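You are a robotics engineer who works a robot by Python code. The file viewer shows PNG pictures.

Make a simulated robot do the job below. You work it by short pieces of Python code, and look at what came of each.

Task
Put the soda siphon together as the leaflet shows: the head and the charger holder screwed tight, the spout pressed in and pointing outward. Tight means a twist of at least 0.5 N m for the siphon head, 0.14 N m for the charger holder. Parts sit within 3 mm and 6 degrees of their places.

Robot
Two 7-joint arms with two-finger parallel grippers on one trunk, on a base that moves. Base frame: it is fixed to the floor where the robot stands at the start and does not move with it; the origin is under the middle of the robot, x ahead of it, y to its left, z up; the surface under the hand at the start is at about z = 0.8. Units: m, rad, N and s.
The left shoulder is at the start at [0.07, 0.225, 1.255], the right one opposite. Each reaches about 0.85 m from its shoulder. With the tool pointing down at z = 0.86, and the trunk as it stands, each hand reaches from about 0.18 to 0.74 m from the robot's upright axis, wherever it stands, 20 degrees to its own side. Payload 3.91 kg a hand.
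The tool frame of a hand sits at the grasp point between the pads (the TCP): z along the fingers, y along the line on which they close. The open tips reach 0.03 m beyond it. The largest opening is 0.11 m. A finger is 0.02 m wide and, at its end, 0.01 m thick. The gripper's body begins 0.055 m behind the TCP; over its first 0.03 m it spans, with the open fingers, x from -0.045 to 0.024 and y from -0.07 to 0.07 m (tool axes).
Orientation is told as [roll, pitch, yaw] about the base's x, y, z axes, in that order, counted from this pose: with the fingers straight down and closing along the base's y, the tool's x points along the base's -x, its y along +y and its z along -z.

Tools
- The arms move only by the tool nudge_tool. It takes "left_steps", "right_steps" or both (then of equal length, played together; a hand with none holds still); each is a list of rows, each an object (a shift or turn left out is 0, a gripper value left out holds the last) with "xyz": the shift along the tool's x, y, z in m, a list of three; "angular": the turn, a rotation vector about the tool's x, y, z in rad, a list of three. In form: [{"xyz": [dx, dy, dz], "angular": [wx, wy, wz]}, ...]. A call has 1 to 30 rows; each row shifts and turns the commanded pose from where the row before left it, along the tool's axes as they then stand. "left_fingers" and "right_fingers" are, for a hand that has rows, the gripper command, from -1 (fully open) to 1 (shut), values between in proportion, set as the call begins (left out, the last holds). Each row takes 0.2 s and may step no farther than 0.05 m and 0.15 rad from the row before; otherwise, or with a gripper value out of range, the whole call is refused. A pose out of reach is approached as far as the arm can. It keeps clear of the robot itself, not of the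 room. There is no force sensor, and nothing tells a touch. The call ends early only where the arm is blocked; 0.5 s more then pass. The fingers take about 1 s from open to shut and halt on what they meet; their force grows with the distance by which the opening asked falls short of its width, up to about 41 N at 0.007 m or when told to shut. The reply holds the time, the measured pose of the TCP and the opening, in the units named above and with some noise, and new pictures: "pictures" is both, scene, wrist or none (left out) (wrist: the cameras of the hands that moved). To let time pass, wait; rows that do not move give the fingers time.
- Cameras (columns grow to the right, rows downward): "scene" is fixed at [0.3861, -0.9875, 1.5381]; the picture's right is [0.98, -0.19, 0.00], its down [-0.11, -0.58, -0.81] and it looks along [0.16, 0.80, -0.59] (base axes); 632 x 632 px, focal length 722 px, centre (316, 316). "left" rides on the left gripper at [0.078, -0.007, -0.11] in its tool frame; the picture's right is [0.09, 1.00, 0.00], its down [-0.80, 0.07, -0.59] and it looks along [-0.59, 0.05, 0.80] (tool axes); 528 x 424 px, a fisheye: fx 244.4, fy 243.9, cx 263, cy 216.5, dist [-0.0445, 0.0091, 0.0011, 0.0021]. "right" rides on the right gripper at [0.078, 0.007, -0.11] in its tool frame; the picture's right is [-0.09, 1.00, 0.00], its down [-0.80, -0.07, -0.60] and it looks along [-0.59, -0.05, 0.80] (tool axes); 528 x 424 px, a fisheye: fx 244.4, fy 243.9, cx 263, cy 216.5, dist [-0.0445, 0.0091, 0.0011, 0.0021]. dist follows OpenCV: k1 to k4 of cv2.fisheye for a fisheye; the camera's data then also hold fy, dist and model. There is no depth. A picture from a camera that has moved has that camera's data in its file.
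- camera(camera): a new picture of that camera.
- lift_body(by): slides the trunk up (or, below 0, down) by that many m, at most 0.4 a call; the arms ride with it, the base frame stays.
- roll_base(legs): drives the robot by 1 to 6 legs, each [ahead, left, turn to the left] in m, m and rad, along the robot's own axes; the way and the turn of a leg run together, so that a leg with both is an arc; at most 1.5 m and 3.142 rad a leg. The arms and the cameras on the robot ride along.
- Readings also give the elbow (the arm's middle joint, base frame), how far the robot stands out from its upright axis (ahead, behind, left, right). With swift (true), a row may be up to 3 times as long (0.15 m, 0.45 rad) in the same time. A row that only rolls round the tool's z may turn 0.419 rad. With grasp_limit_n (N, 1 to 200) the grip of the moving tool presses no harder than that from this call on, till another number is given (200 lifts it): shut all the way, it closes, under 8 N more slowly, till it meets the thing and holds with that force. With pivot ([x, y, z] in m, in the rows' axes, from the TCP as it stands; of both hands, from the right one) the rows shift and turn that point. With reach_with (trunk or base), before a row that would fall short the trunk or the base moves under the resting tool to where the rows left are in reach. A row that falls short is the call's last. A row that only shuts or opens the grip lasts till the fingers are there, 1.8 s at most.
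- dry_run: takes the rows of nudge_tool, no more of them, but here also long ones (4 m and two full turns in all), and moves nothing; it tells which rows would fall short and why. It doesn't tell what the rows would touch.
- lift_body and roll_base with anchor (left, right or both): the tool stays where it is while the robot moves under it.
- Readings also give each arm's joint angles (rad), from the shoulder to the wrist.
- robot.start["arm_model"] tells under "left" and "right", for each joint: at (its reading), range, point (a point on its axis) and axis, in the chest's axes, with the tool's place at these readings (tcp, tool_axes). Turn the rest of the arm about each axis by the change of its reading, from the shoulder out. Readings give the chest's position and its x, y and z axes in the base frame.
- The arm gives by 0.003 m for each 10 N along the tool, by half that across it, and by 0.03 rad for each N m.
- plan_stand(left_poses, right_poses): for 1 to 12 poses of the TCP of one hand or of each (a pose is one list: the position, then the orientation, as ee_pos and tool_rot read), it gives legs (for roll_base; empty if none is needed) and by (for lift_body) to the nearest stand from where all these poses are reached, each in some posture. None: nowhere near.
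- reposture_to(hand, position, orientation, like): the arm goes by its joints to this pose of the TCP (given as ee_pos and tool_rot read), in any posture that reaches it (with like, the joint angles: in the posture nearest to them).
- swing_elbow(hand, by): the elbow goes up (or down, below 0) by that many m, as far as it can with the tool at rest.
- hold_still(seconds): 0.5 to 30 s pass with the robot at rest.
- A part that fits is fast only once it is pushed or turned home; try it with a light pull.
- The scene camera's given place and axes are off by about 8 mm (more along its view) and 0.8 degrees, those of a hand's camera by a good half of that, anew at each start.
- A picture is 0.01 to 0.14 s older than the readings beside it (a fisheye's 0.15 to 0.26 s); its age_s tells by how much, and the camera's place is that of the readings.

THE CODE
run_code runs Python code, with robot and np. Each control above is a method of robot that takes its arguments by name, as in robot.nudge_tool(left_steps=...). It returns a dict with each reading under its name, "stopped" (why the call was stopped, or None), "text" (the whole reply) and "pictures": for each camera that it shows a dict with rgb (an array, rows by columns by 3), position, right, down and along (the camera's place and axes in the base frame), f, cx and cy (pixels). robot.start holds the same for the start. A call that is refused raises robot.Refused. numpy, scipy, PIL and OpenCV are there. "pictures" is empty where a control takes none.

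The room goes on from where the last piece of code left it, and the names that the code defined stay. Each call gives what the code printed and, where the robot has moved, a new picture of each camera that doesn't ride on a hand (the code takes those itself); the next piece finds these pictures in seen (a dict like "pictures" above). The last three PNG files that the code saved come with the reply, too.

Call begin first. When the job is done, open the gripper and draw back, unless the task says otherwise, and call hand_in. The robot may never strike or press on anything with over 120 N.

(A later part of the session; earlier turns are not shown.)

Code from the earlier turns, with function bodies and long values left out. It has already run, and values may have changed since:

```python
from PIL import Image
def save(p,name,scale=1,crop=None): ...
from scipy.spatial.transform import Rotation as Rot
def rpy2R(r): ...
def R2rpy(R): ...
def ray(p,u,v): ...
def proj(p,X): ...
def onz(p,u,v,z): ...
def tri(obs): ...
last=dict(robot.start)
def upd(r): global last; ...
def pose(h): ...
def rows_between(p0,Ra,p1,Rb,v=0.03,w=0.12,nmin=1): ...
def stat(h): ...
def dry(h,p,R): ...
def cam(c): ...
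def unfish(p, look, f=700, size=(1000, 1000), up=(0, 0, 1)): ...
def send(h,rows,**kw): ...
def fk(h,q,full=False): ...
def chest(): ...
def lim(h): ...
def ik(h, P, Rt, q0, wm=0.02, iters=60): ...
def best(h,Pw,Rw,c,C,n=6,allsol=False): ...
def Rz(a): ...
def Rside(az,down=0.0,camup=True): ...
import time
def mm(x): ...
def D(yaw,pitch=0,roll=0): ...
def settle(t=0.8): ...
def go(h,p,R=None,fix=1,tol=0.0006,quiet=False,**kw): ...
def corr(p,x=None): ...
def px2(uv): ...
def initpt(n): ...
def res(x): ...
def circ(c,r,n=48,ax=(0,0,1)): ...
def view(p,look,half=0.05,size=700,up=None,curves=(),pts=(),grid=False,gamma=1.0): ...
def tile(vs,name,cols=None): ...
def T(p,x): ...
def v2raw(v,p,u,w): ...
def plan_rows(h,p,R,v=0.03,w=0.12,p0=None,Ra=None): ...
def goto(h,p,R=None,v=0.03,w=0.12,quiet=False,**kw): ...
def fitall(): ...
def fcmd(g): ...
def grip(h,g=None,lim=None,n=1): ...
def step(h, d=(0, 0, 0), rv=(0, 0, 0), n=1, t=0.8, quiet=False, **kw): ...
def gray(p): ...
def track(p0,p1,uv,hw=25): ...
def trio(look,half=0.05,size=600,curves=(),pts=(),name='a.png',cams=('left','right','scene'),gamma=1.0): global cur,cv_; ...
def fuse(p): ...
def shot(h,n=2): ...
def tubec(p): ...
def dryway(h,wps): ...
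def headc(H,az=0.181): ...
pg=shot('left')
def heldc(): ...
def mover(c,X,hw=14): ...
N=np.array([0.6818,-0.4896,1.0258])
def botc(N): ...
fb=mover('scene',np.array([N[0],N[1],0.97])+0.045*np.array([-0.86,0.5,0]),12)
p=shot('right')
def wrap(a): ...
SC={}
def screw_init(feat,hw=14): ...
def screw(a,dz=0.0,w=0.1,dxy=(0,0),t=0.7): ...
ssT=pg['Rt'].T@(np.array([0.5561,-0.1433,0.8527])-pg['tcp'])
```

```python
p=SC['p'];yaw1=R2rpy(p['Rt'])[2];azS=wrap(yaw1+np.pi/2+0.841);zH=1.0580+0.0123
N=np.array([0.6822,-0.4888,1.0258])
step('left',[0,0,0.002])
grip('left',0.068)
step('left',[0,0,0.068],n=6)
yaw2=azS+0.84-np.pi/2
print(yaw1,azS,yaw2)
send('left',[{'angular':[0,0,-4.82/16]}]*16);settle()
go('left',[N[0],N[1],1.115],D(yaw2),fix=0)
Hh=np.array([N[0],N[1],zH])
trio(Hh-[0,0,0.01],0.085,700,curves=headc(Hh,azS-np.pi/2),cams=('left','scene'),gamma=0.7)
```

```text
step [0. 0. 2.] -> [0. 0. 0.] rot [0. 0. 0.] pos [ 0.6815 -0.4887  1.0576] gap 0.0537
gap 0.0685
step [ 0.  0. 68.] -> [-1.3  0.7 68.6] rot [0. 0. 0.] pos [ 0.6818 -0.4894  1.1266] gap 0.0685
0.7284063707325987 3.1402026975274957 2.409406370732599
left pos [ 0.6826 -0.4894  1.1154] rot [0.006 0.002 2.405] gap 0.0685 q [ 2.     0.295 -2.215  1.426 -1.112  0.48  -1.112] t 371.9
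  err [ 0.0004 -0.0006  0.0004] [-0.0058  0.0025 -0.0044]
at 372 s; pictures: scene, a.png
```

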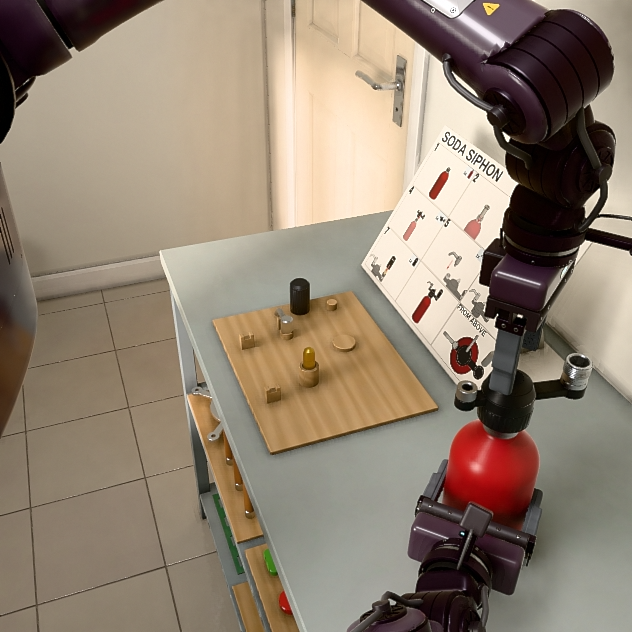

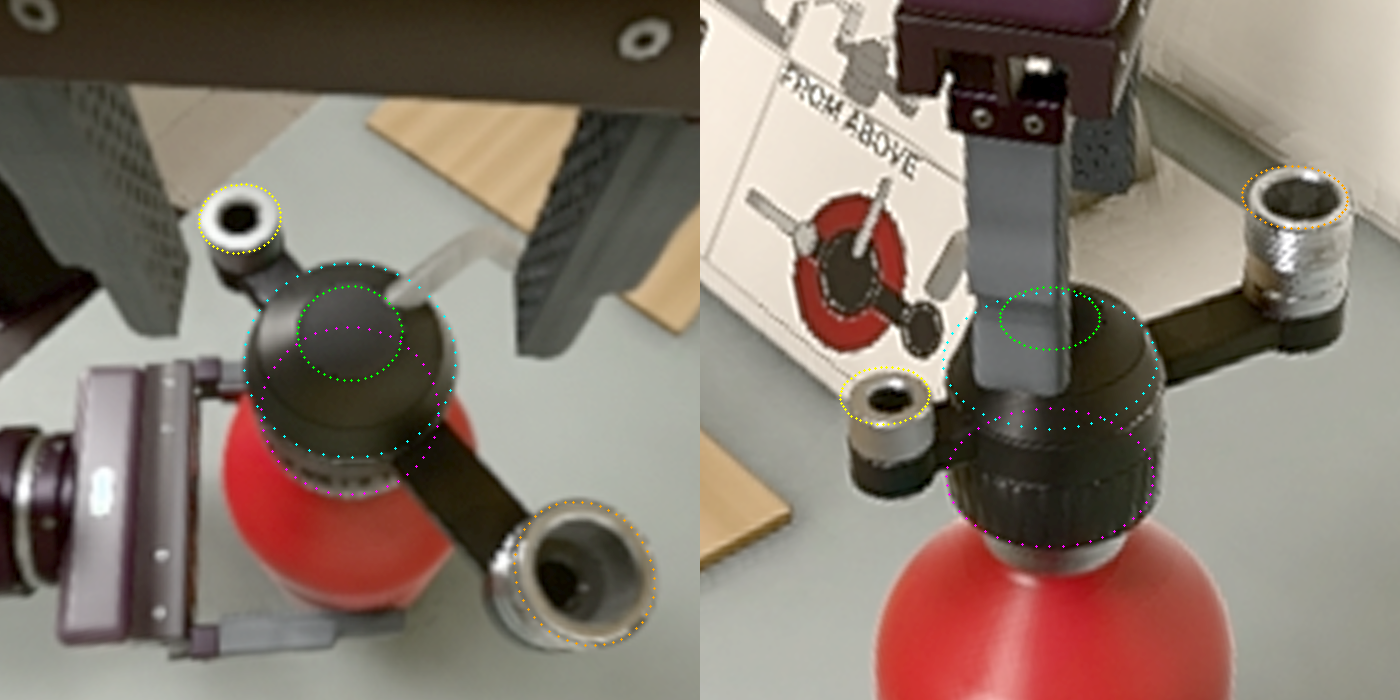

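```python
step('left',[0,0,0.008],t=0)
send('left',[{'angular':[0,0,-np.pi/12]}]*12);settle()
yaw2=wrap(yaw2+np.pi)
go('left',[N[0],N[1],1.10],D(yaw2),v=0.012)
go('left',[N[0],N[1],1.0585],D(yaw2),v=0.008,fix=0)
trio(Hh-[0,0,0.01],0.07,700,curves=headc(Hh,azS-np.pi/2),cams=('left','scene'),gamma=0.7)
p=cur['left'];print(p['Rt'].T@(Hh-p['tcp']),R2rpy(p['Rt']))
```

```text
step [0. 0. 8.] -> [0.8 0.4 7.3] rot [-0.001 -0.001 -0.   ] pos [ 0.6834 -0.489   1.1227] gap 0.0685
left pos [ 0.6823 -0.488   1.1005] rot [ 0.     0.003 -0.732] gap 0.0685 q [ 1.873  0.335 -2.063  1.375 -1.241  0.351  1.953] t 378.9
  err [0.0001 0.0008 0.0005] [0.002  0.0022 0.0002]
left pos [ 0.6851 -0.4883  1.056 ] rot [-0.002 -0.009 -0.731] gap 0.0685 q [ 1.782  0.33  -2.079  1.347 -1.173  0.286  1.95 ] t 381.2
  err [ 0.0029  0.0005 -0.0025] [-0.0075 -0.0054  0.0012]
[ 0.0021 -0.002  -0.0141] [-0.003  -0.0077 -0.7308]
at 381 s; pictures: scene, a.png
```

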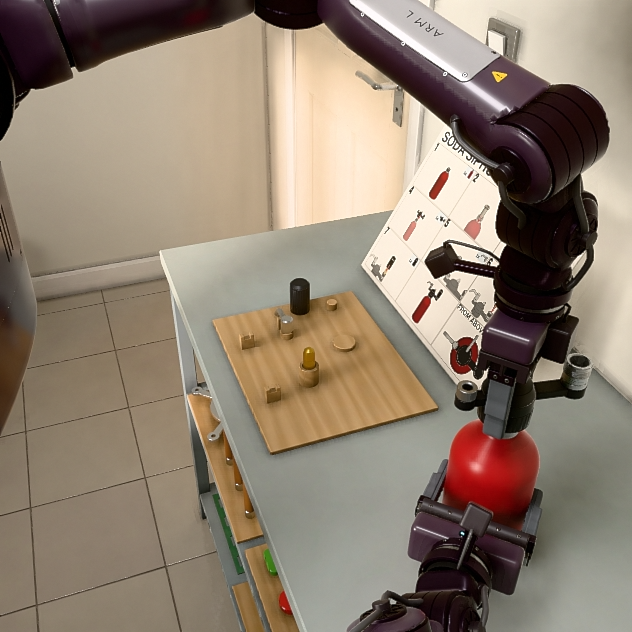

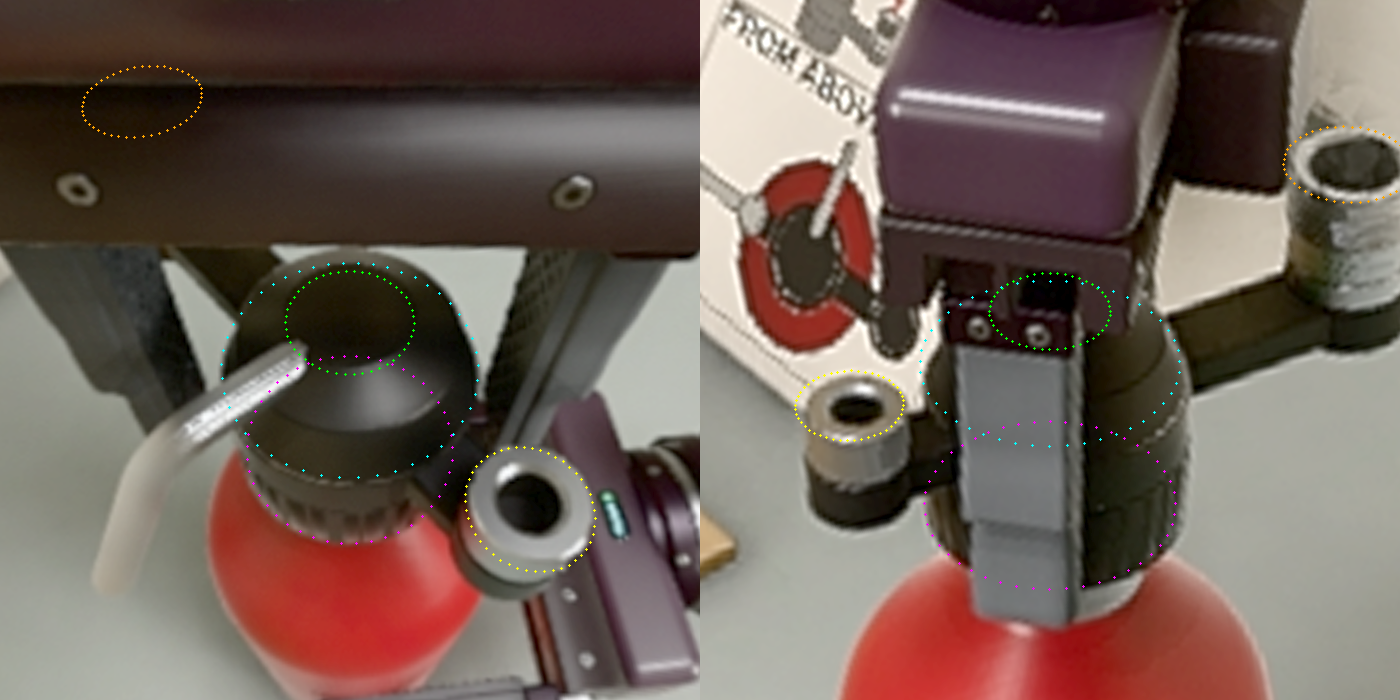

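```python
def fpose(h):
    p=shot(h,1);return p['tcp'],p['Rt']
def trim(h,P,R,tol=0.0008,atol=0.0035,k=0.6,it=5):
    for i in range(it+1):
        p,Rc=fpose(h);e=np.array(P)-p;ea=Rot.from_matrix(R@Rc.T).as_rotvec()
        if (np.linalg.norm(e[:2])<tol and abs(e[2])<2*tol and np.linalg.norm(ea)<atol) or i==it: break
        step(h,e*k,ea*k,quiet=True,t=0.6)
    print('trim',i,'err mm',(-e*1000).round(1),'rot',(-ea).round(4))
trim('left',[N[0],N[1],1.0580],D(yaw2))
grip('left',None,lim=200)
ssT2=fpose('left')[1].T@(headc(Hh,azS-np.pi/2)[3][:-1].mean(0)-fpose('left')[0])
screw_init(ssT2,16)
for i in range(8):
    lag,sl,r=screw(0.3,0.00014)
    if abs(lag)>0.014 or r['stopped'] or np.abs(sl).max()>2.5 or last['left_joint angles'][6]<-2.5: break
trio([N[0],N[1],1.03],0.085,700,cams=('left','scene'))
```

```text
trim 1 err mm [ 0.3 -0.1 -0.6] rot [-0.0003 -0.0029 -0.    ]
gap 0.0534
init [ 0.6823 -0.4891  1.0583] [ 0.0018 -0.0011 -0.7326] [194.1866 146.4805]
tot 0.30 lag 0.007  dzcmd 0.1 dz 0.5 xy [ 0.6825 -0.4895] tilt [0.001 0.001] slip [0.2 0.2] gap 0.0534 q7 1.702 Rrot [ 0.003 -0.001 -0.002]
tot 0.60 lag 0.004  dzcmd 0.3 dz 0.6 xy [ 0.6831 -0.4907] tilt [-0.002  0.003] slip [-0.   0.6] gap 0.0534 q7 1.421 Rrot [ 0.004  0.004 -0.002]
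tot 0.90 lag 0.002  dzcmd 0.4 dz -0.2 xy [ 0.6818 -0.4905] tilt [-0.     0.004] slip [-0.1  0.1] gap 0.0534 q7 1.129 Rrot [ 0.004  0.    -0.004]
tot 1.20 lag 0.004  dzcmd 0.6 dz 0.8 xy [ 0.6827 -0.4903] tilt [-0.002  0.   ] slip [ 0.4 -0.1] gap 0.0534 q7 0.826 Rrot [ 0.001  0.001 -0.001]
tot 1.50 lag 0.005  dzcmd 0.7 dz 1.2 xy [ 0.6831 -0.4899] tilt [-0.001  0.001] slip [ 0.7 -0.6] gap 0.0534 q7 0.529 Rrot [ 0.002 -0.    -0.003]
tot 1.80 lag 0.008  dzcmd 0.8 dz 0.5 xy [ 0.6822 -0.4899] tilt [-0.003  0.004] slip [ 1.9 -2.4] gap 0.0534 q7 0.232 Rrot [ 0.004  0.001 -0.003]
tot 2.10 lag 0.006  dzcmd 1.0 dz 1.4 xy [ 0.6825 -0.4894] tilt [-0.002  0.001] slip [ 0.2 -1. ] gap 0.0534 q7 -0.073 Rrot [ 0.002  0.002 -0.004]
tot 2.40 lag 0.006  dzcmd 1.1 dz 1.4 xy [ 0.6826 -0.4893] tilt [-0.002  0.003] slip [ 1.  -0.7] gap 0.0534 q7 -0.372 Rrot [ 0.003  0.001 -0.   ]
at 398 s; pictures: scene, a.png
```

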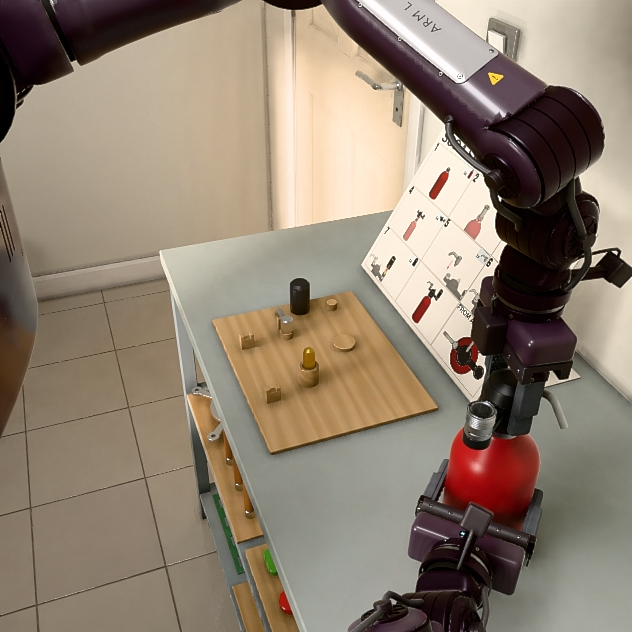

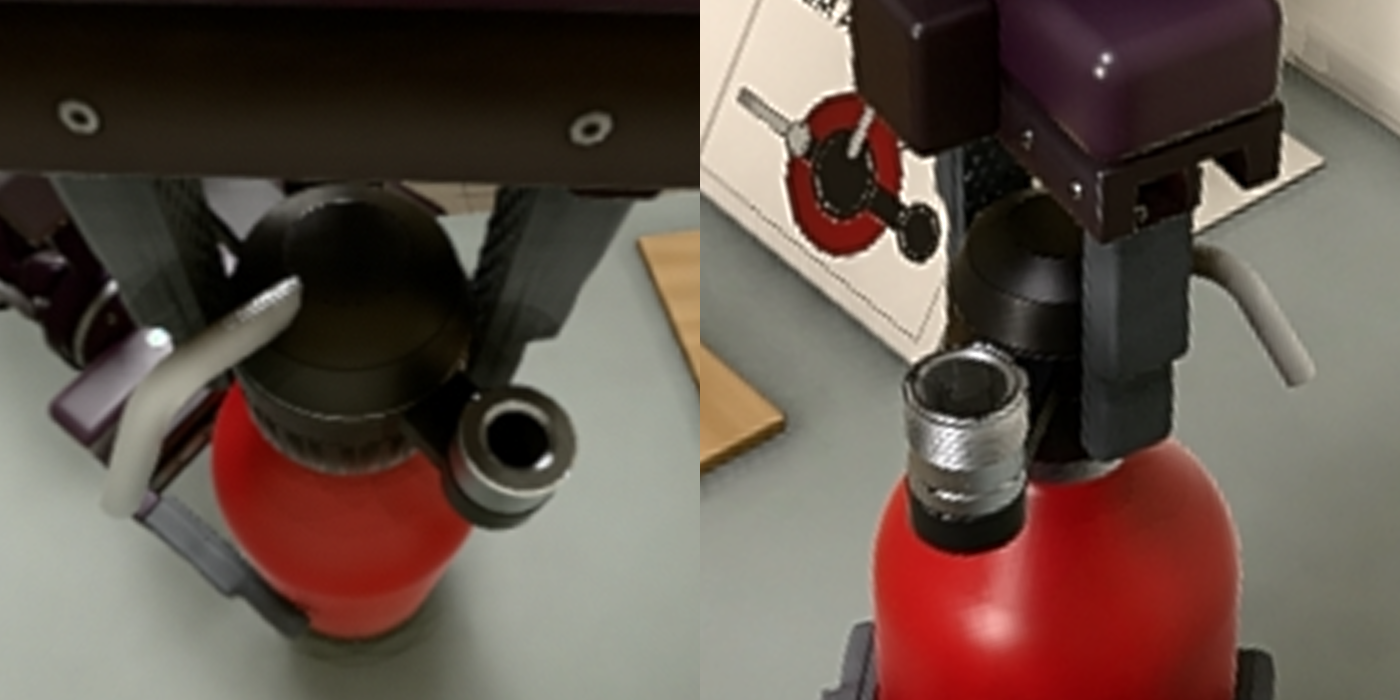

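```python
def fine(a,dz,thr,nmax,qmin=-2.75):
    out=[]
    for i in range(nmax):
        Rc=pose('left')[1]
        r=send('left',[{'xyz':(Rc.T@np.array([0,0,-dz])).tolist(),'angular':[0,0,a]}]);settle(0.5)
        SC['tot']+=a;SC['dz']+=dz
        lag=wrap(last['left_tool_rot'][2]-(SC['yaw']-SC['tot']));out.append((round(SC['tot'],2),round(float(lag),3)))
        if lag>thr or r['stopped'] or last['left_joint angles'][6]<qmin: break
    print(out);screw(0,0)
t0=time.time()
fine(0.05,0.000024,0.015,25);print(time.time()-t0)
trio([N[0],N[1],1.03],0.085,700,cams=('left','scene'))
```

```text
[(2.45, 0.006), (2.5, 0.008), (2.55, 0.007), (2.6, 0.006), (2.65, 0.007), (2.7, 0.006), (2.75, 0.005), (2.8, 0.006), (2.85, 0.006), (2.9, 0.004), (2.95, 0.005), (3.0, 0.005), (3.05, 0.005), (3.1, 0.009), (3.15, 0.005), (3.2, 0.008), (3.25, 0.007), (3.3, 0.006), (3.35, 0.007), (3.4, 0.009), (3.45, 0.008), (3.5, 0.004), (3.55, 0.003), (3.6, 0.01), (3.65, 0.009)]
tot 3.65 lag 0.009  dzcmd 1.7 dz 2.0 xy [ 0.6821 -0.4889] tilt [-0.001  0.001] slip [ 1.  -1.1] gap 0.0534 q7 -1.602 Rrot [ 0.003 -0.001 -0.001]
48.51788330078125
at 424 s; pictures: scene, a.png
```

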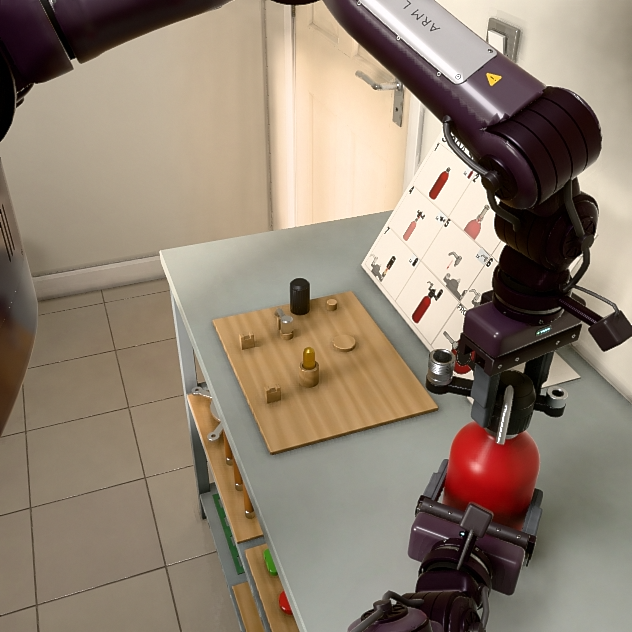

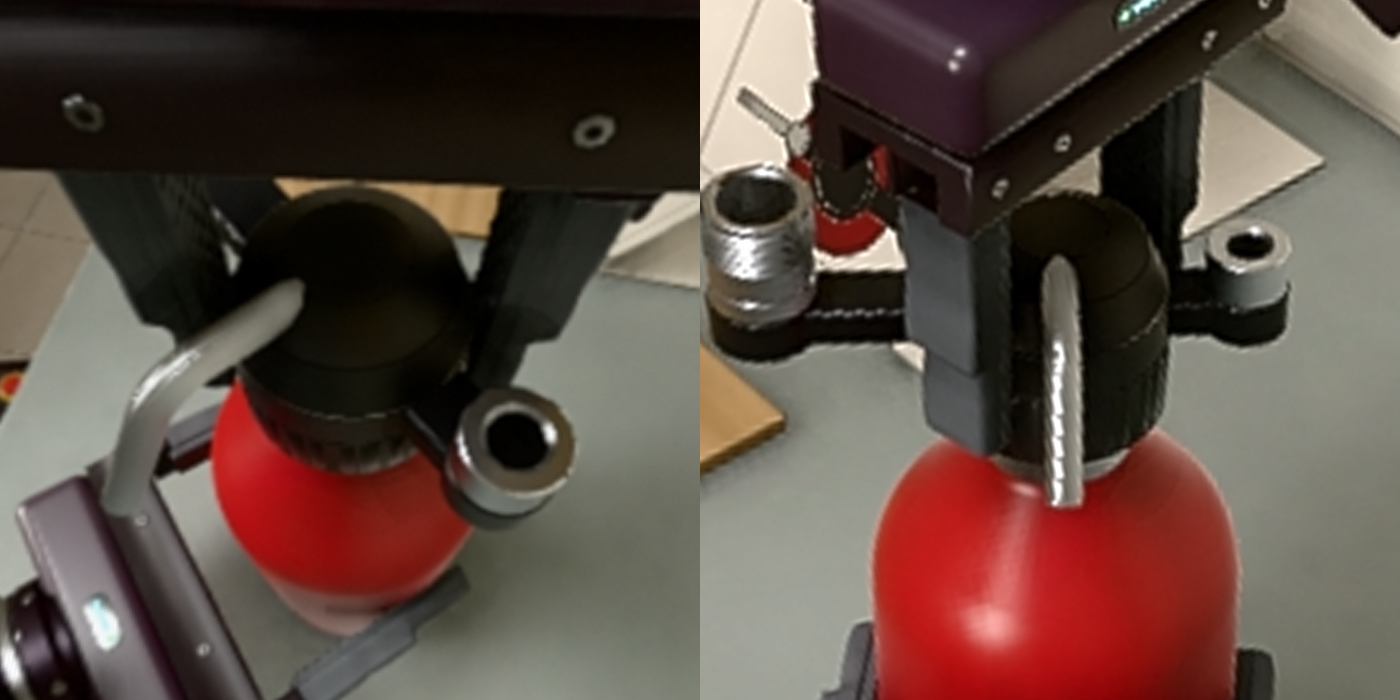

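```python
fine(0.05,0.00003,0.016,24)
trio([N[0],N[1],1.03],0.085,700,cams=('left','scene'))
```

```text
[(3.7, 0.008), (3.75, 0.007), (3.8, 0.009), (3.85, 0.008), (3.9, 0.008), (3.95, 0.006), (4.0, 0.008), (4.05, 0.008), (4.1, 0.01), (4.15, 0.011), (4.2, 0.01), (4.25, 0.011), (4.3, 0.011), (4.35, 0.01), (4.4, 0.009), (4.45, 0.009), (4.5, 0.008), (4.55, 0.008), (4.6, 0.008), (4.65, 0.011), (4.7, 0.01), (4.75, 0.009), (4.8, 0.011), (4.85, 0.01)]
tot 4.85 lag 0.010  dzcmd 2.4 dz 1.7 xy [ 0.6824 -0.4893] tilt [-0.003  0.006] slip [ 1.  -0.5] gap 0.0534 q7 -2.733 Rrot [ 0.005  0.    -0.003]
at 449 s; pictures: scene, a.png
```

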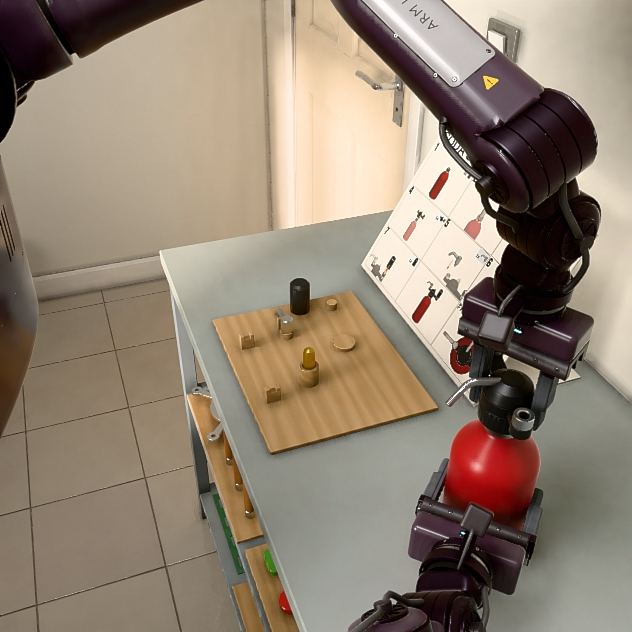

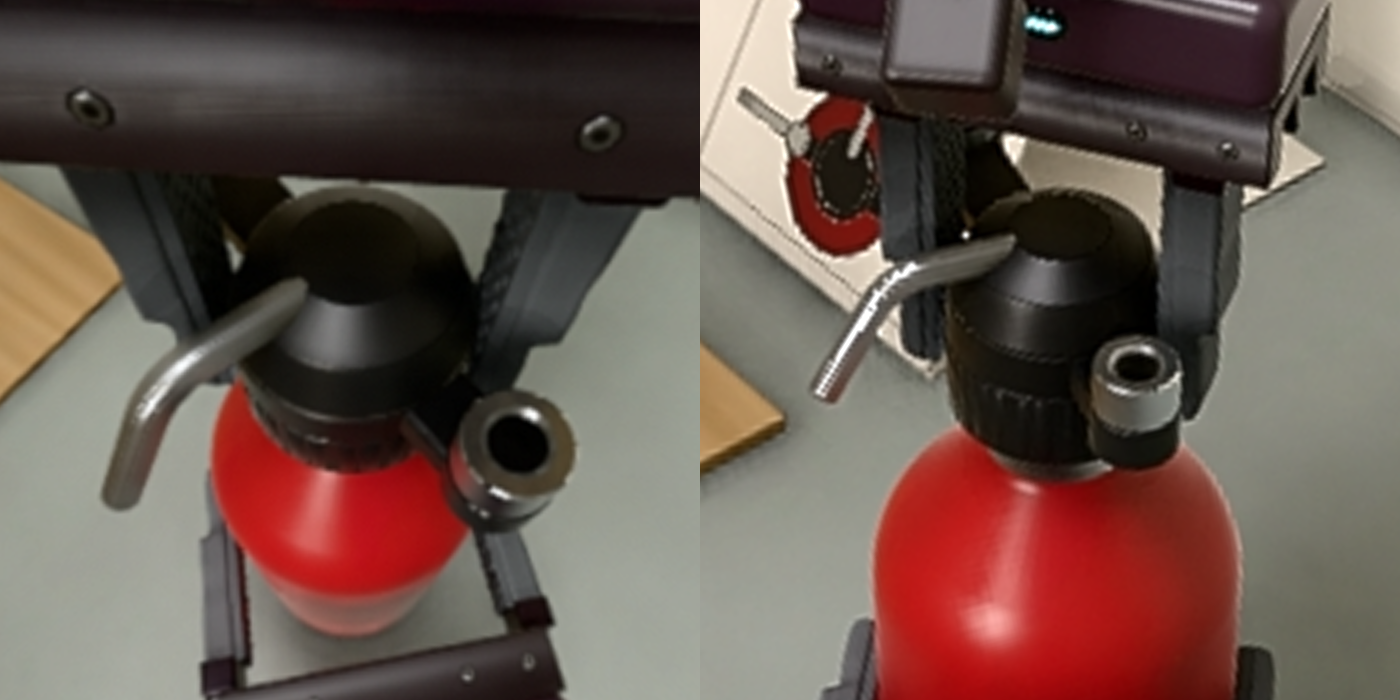

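```python
def regrip(Pxy,zg,back,open_,lift,lim=200):
    yaw=R2rpy(fpose('left')[1])[2]
    grip('left',open_)
    if lift: step('left',[0,0,lift],n=5,t=0,quiet=True)
    n=int(np.ceil(back/0.28));send('left',[{'angular':[0,0,-back/n]}]*n);settle()
    yaw=wrap(yaw+back)
    if lift:
        trim('left',[Pxy[0],Pxy[1],zg+lift-0.005],D(yaw),tol=0.0015,atol=0.005,k=0.8,it=2)
        step('left',[0,0,zg-fpose('left')[0][2]],n=7,quiet=True)
    trim('left',[Pxy[0],Pxy[1],zg],D(yaw))
    return yaw
N=np.array([0.6824,-0.4893,1.0258])
yaw3=regrip(N,1.056,np.pi,0.068,0.062)
azS=yaw3+np.pi/2-0.84+np.pi;Hh=np.array([N[0],N[1],1.0677])
trio(Hh-[0,0,0.01],0.07,700,curves=headc(Hh,azS-np.pi/2),cams=('left','scene'),gamma=0.7);stat('left')
```

```text
gap 0.0683
trim 1 err mm [-0.   0.5  1.9] rot [-0.0025  0.0028  0.0007]
trim 1 err mm [ 0.4 -0.3 -0.5] rot [-0.002   0.0014 -0.0007]
left pos [ 0.6822 -0.4898  1.0558] rot [ 0.001 -0.003 -2.432] gap 0.0683 q [ 1.791  0.319 -2.093  1.349 -1.169  0.298  0.26 ] t 461.4
at 461 s; pictures: scene, a.png
```

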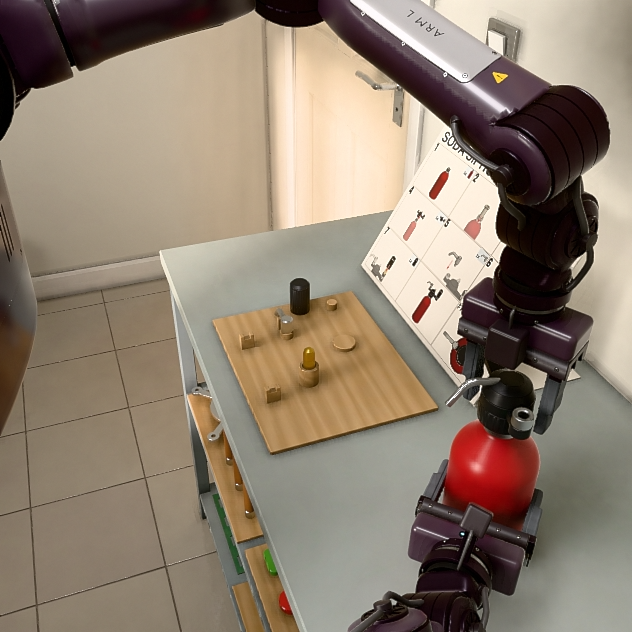

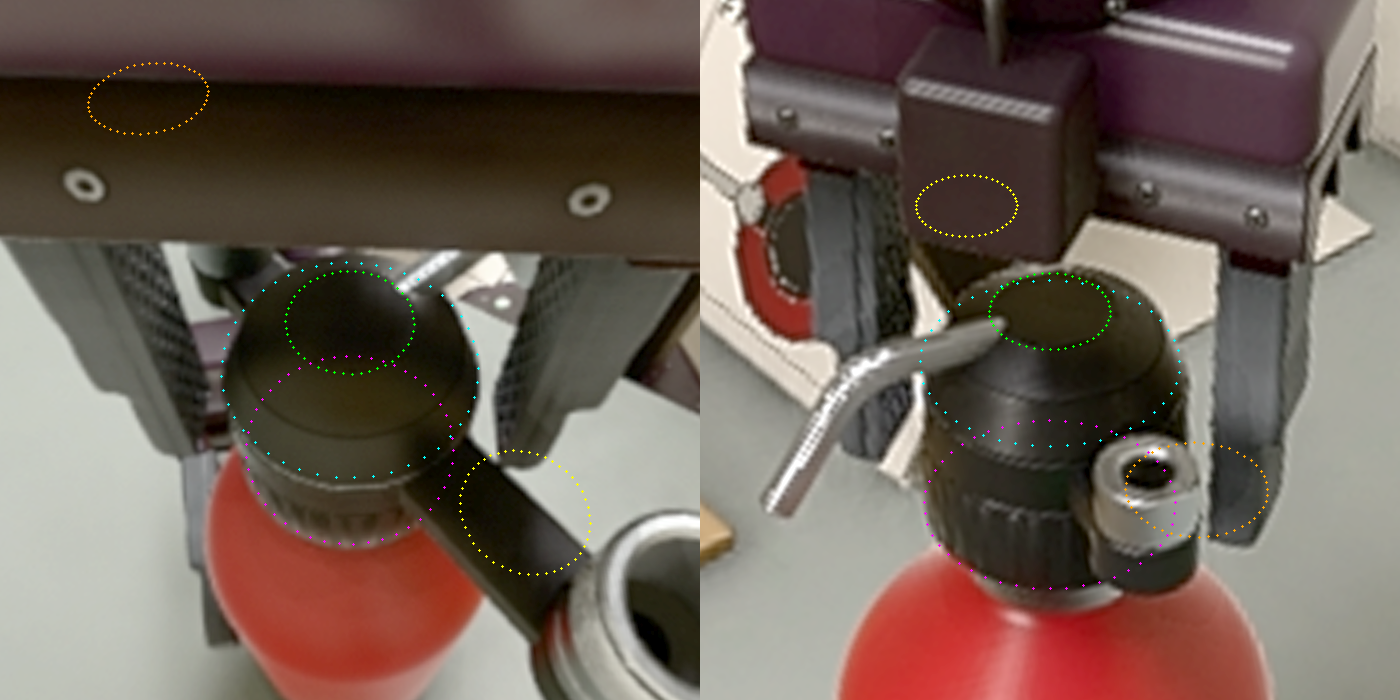

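```python
azS=wrap(azS+np.pi)
grip('left',None,lim=200)
tp,Rt_=fpose('left');csT=Rt_.T@(headc(Hh,azS-np.pi/2)[4][:-1].mean(0)-tp)
screw_init(csT,22)
fine(0.05,0.00003,0.016,30)
trio([N[0],N[1],1.03],0.085,700,cams=('left','scene'))
```

```text
gap 0.0535
init [ 0.6823 -0.4896  1.055 ] [-0.0011 -0.0036 -2.4311] [141.9933 117.0432]
[(0.05, -0.002), (0.1, 0.0), (0.15, -0.002), (0.2, 0.001), (0.25, -0.001), (0.3, 0.0), (0.35, -0.001), (0.4, -0.001), (0.45, -0.002), (0.5, 0.001), (0.55, 0.0), (0.6, 0.0), (0.65, -0.001), (0.7, 0.001), (0.75, -0.001), (0.8, 0.001), (0.85, -0.0), (0.9, 0.002), (0.95, 0.001), (1.0, 0.001), (1.05, 0.003), (1.1, 0.004), (1.15, -0.0), (1.2, 0.002), (1.25, 0.003), (1.3, 0.004), (1.35, 0.003), (1.4, 0.002), (1.45, -0.0), (1.5, 0.003)]
tot 1.50 lag 0.003  dzcmd 0.9 dz 0.6 xy [ 0.6831 -0.4884] tilt [-0.004 -0.001] slip [-0.  -0.4] gap 0.0535 q7 -1.161 Rrot [-0.004  0.005 -0.003]
at 494 s; pictures: scene, a.png
```

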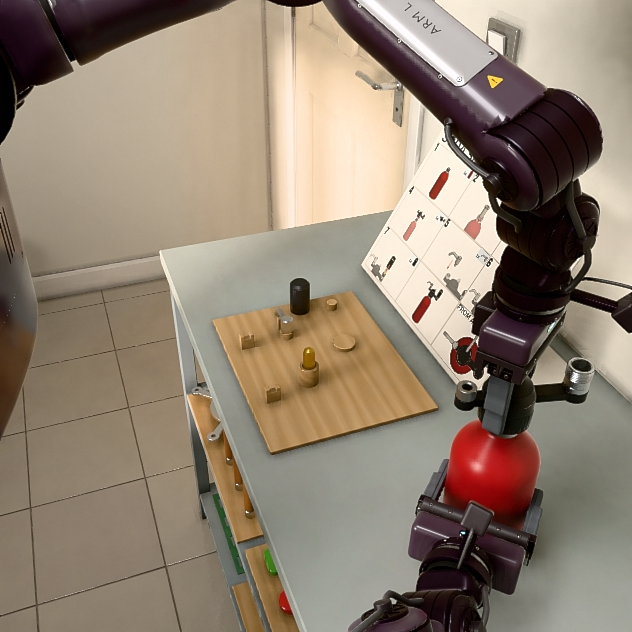

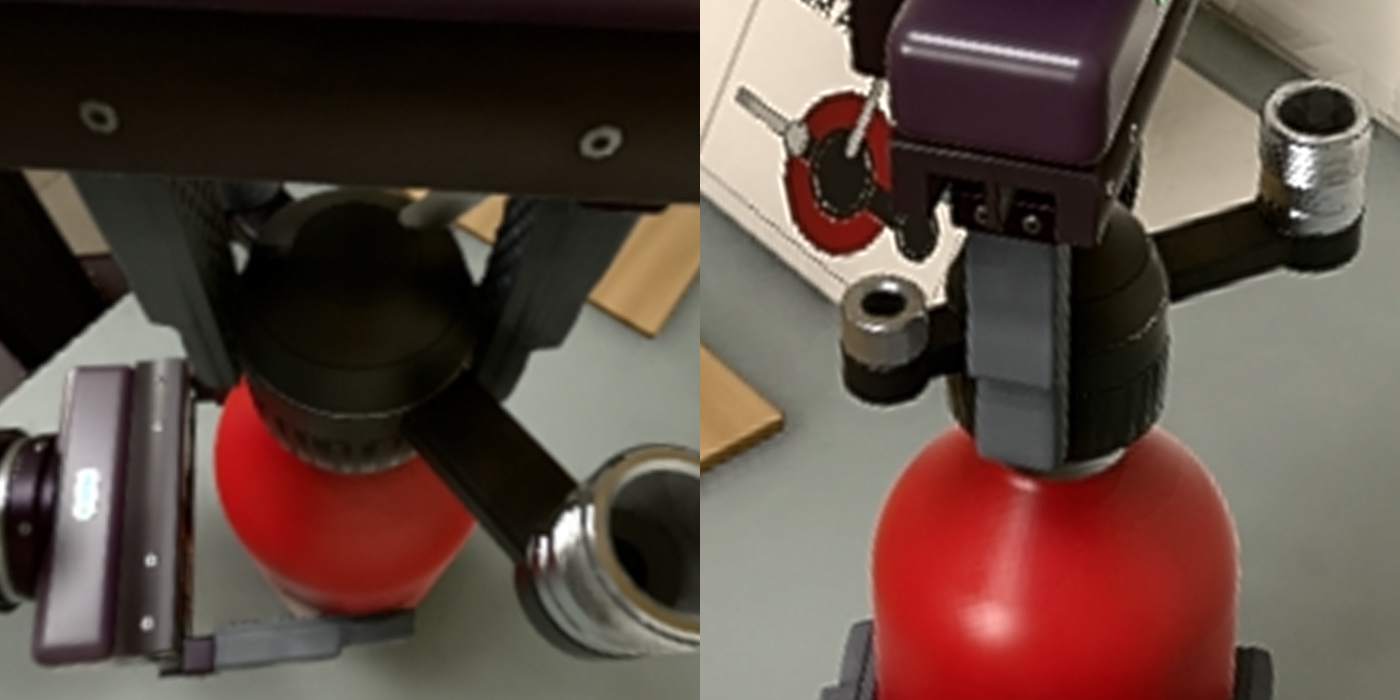

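```python
fine(0.05,0.00003,0.012,30)
trio([N[0],N[1],1.03],0.085,700,cams=('left','scene'))
```

```text
[(1.55, 0.003), (1.6, 0.003), (1.65, 0.002), (1.7, 0.001), (1.75, 0.003), (1.8, 0.003), (1.85, 0.005), (1.9, 0.004), (1.95, 0.003), (2.0, 0.003), (2.05, 0.004), (2.1, 0.004), (2.15, 0.004), (2.2, 0.003), (2.25, 0.004), (2.3, 0.004), (2.35, 0.003), (2.4, 0.005), (2.45, 0.004), (2.5, 0.007), (2.55, 0.003), (2.6, 0.005), (2.65, 0.002), (2.7, 0.001), (2.75, 0.004), (2.8, 0.004), (2.85, 0.006), (2.9, 0.006), (2.95, 0.006), (3.0, 0.007)]
tot 3.00 lag 0.006  dzcmd 1.8 dz 1.2 xy [ 0.6823 -0.489 ] tilt [ 0.    -0.003] slip [ 0.2 -0.3] gap 0.0535 q7 -2.597 Rrot [-0.005  0.002 -0.001]
at 525 s; pictures: scene, a.png
```

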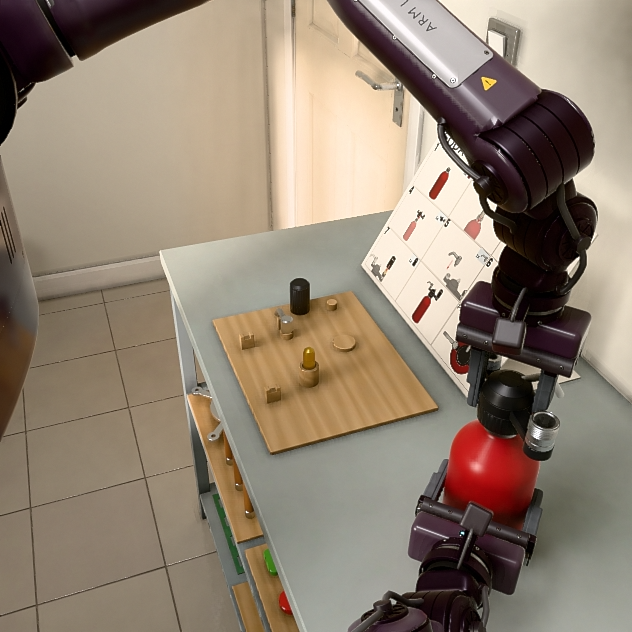

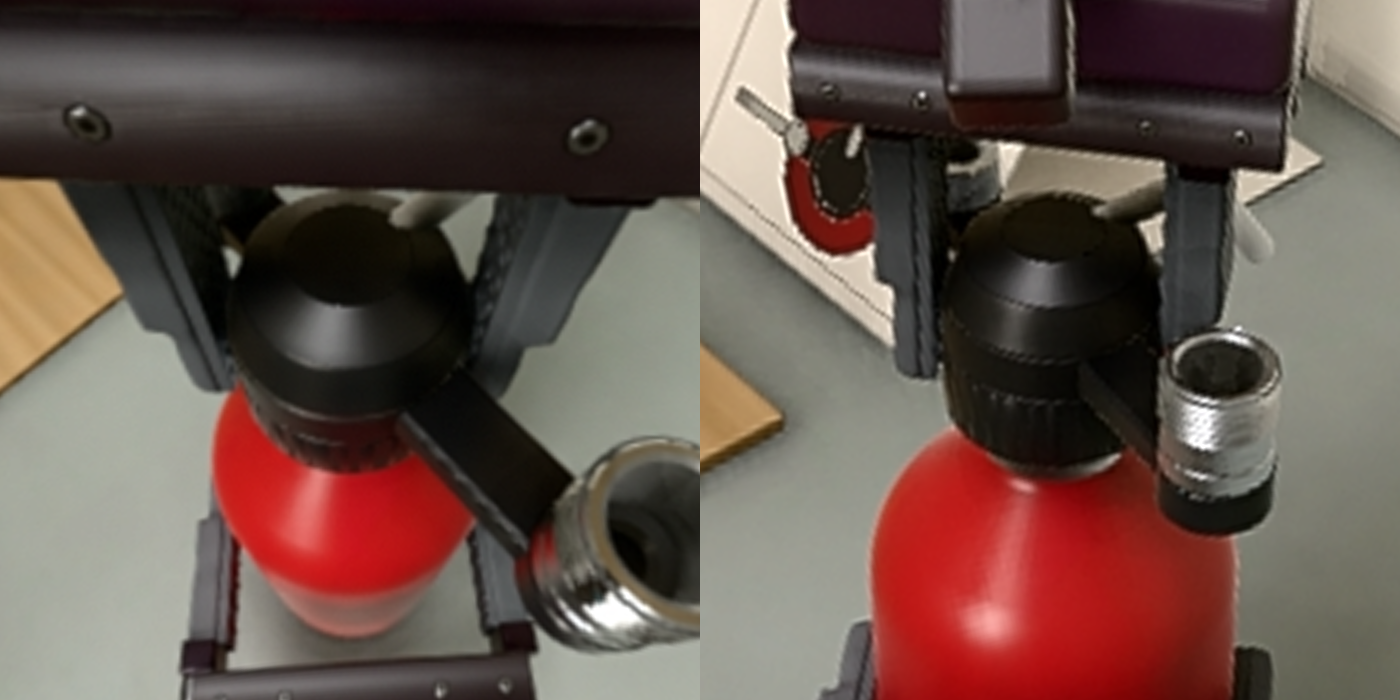

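```python
N=np.array([0.6824,-0.4890,1.0258])
yaw4=regrip(N,1.0545,np.pi,0.068,0.062)
grip('left',None,lim=200)
screw_init(ssT2,16)
fine(0.05,0.000025,0.013,30)
trio([N[0],N[1],1.03],0.085,700,cams=('left','scene'))
```

```text
gap 0.0685
trim 1 err mm [ 0.7 -0.7  1.5] rot [-0.0007  0.0021  0.0024]
trim 0 err mm [-0.4 -0.4 -1.2] rot [-0.0009  0.002   0.0027]
gap 0.0536
init [ 0.6822 -0.489   1.0537] [-0.0011 -0.003  -2.2811] [194.1866 146.4805]
[(0.05, -0.002), (0.1, -0.001), (0.15, 0.0), (0.2, 0.0), (0.25, 0.002), (0.3, 0.001), (0.35, 0.0), (0.4, 0.001), (0.45, 0.001), (0.5, 0.003), (0.55, 0.003), (0.6, 0.002), (0.65, 0.001), (0.7, -0.001), (0.75, 0.004), (0.8, 0.001), (0.85, -0.002), (0.9, -0.0), (0.95, 0.001), (1.0, 0.002), (1.05, 0.001), (1.1, 0.003), (1.15, 0.002), (1.2, 0.003), (1.25, 0.003), (1.3, 0.003), (1.35, 0.001), (1.4, 0.004), (1.45, 0.004), (1.5, 0.003)]
tot 1.50 lag 0.002  dzcmd 0.7 dz 1.0 xy [ 0.6824 -0.4875] tilt [ 0.004 -0.003] slip [-7.2  0.9] gap 0.0536 q7 -1.004 Rrot [-0.005 -0.001  0.004]
at 569 s; pictures: scene, a.png
```

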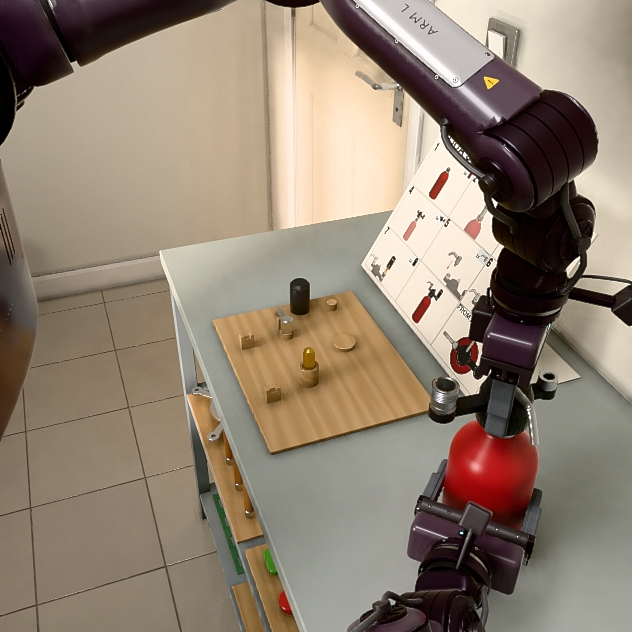

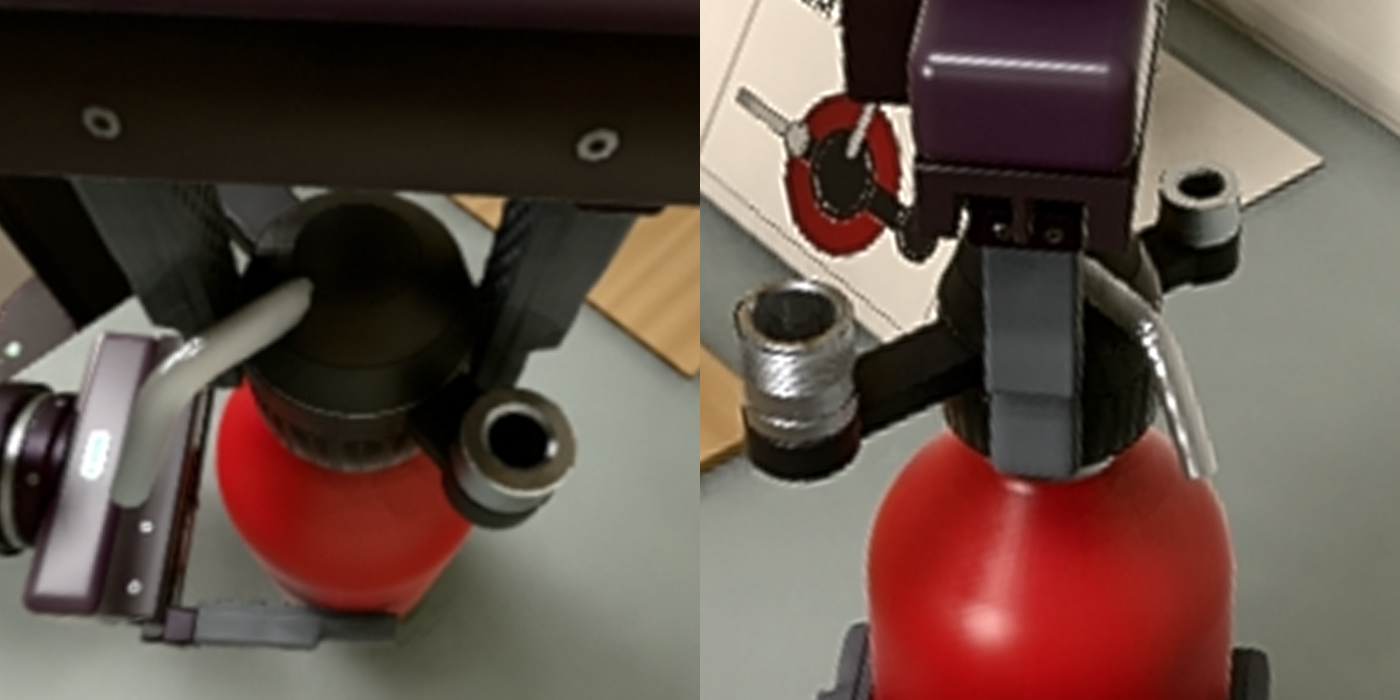

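```python
fine(0.05,0.000025,0.013,34)
trio([N[0],N[1],1.03],0.085,700,cams=('left','scene'))
```

```text
[(1.55, 0.002), (1.6, 0.003), (1.65, 0.003), (1.7, 0.002), (1.75, 0.002), (1.8, 0.005), (1.85, -0.0), (1.9, 0.003), (1.95, 0.004), (2.0, 0.002), (2.05, 0.002), (2.1, 0.006), (2.15, 0.005), (2.2, 0.004), (2.25, 0.005), (2.3, 0.005), (2.35, 0.005), (2.4, 0.005), (2.45, 0.005), (2.5, 0.005), (2.55, 0.007), (2.6, 0.004), (2.65, 0.004), (2.7, 0.004), (2.75, 0.005), (2.8, 0.005), (2.85, 0.008), (2.9, 0.005), (2.95, 0.006), (3.0, 0.007), (3.05, 0.006), (3.1, 0.006), (3.15, 0.005), (3.2, 0.008)]
tot 3.20 lag 0.007  dzcmd 1.6 dz 1.8 xy [ 0.6827 -0.4878] tilt [-0.003 -0.004] slip [-7.2 -2.2] gap 0.0536 q7 -2.656 Rrot [-0.002  0.002  0.001]
at 604 s; pictures: scene, a.png
```

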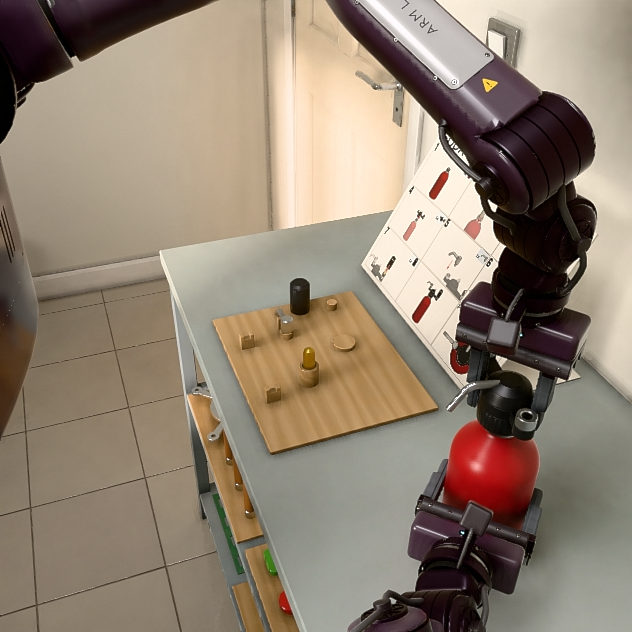

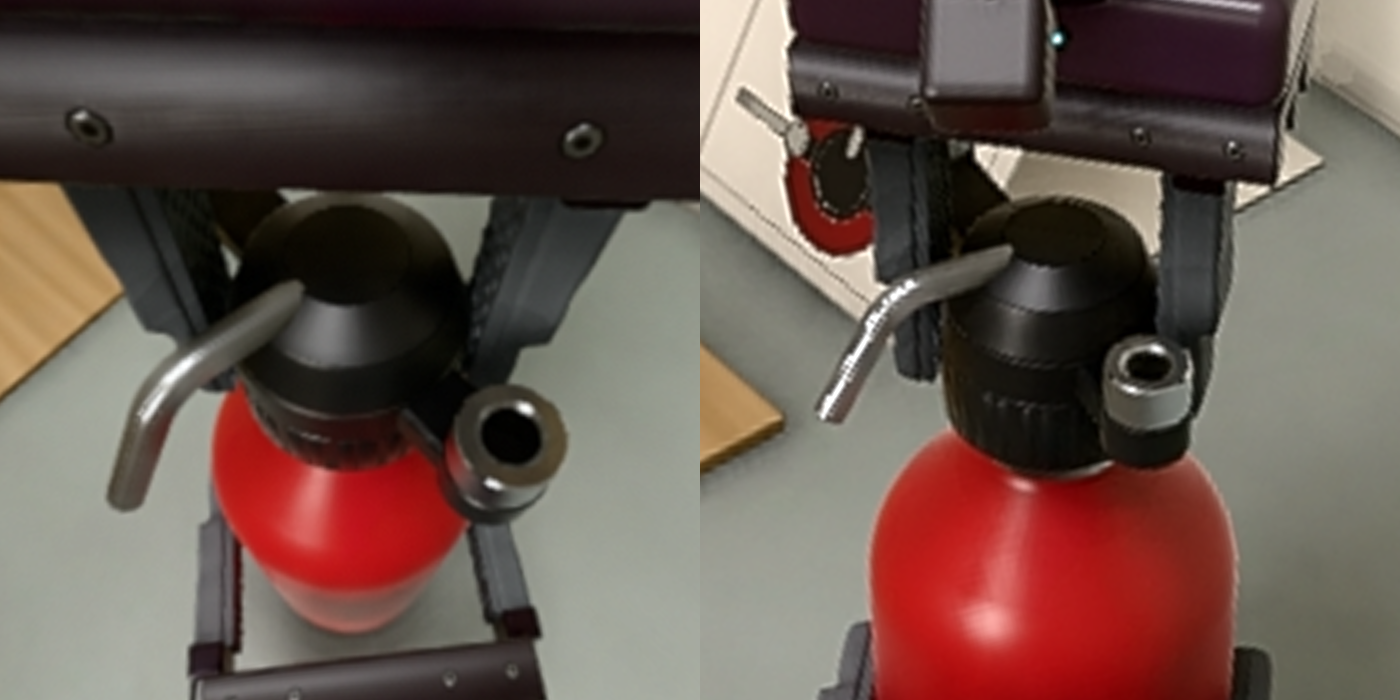

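```python
def rawcmp(ps,name,cr=(130,80,330,220),s=4):
    tile([Image.fromarray((255*(p['rgb']/255.)**0.7).astype(np.uint8)).crop(cr).resize(((cr[2]-cr[0])*s,(cr[3]-cr[1])*s),Image.BICUBIC) for p in ps],name)
rawcmp([SC['p0'],SC['p']],'b.png')
N=np.array([0.6825,-0.4886,1.0258])
yaw5=regrip(N,1.053,np.pi,0.068,0.062)
grip('left',None,lim=200)
screw_init(csT,22)
fine(0.05,0.000025,0.013,34)
trio([N[0],N[1],1.03],0.085,700,cams=('left','scene'))
```

```text
gap 0.0685
trim 1 err mm [ 0.8 -0.5  1.9] rot [-0.0003  0.0046  0.0011]
trim 1 err mm [-0.6 -0.2 -0.2] rot [ 0.001  -0.003   0.0006]
gap 0.0533
init [ 0.6816 -0.4898  1.0526] [-0.0019 -0.0006 -2.3324] [141.9933 117.0432]
[(0.05, 0.002), (0.1, 0.003), (0.15, 0.002), (0.2, 0.0), (0.25, 0.004), (0.3, 0.001), (0.35, 0.005), (0.4, 0.002), (0.45, 0.003), (0.5, 0.003), (0.55, 0.005), (0.6, 0.001), (0.65, 0.004), (0.7, 0.004), (0.75, 0.003), (0.8, 0.004), (0.85, 0.003), (0.9, 0.003), (0.95, 0.005), (1.0, 0.004), (1.05, 0.006), (1.1, 0.003), (1.15, 0.006), (1.2, 0.003), (1.25, 0.005), (1.3, 0.003), (1.35, 0.003), (1.4, 0.003), (1.45, 0.006), (1.5, 0.005), (1.55, 0.005), (1.6, 0.005), (1.65, 0.005), (1.7, 0.006)]
tot 1.70 lag 0.005  dzcmd 0.8 dz 0.8 xy [ 0.683  -0.4872] tilt [-0.004 -0.004] slip [-0.2 -0.3] gap 0.0533 q7 -1.272 Rrot [-0.008  0.003  0.001]
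at 653 s; pictures: scene, b.png, a.png
```

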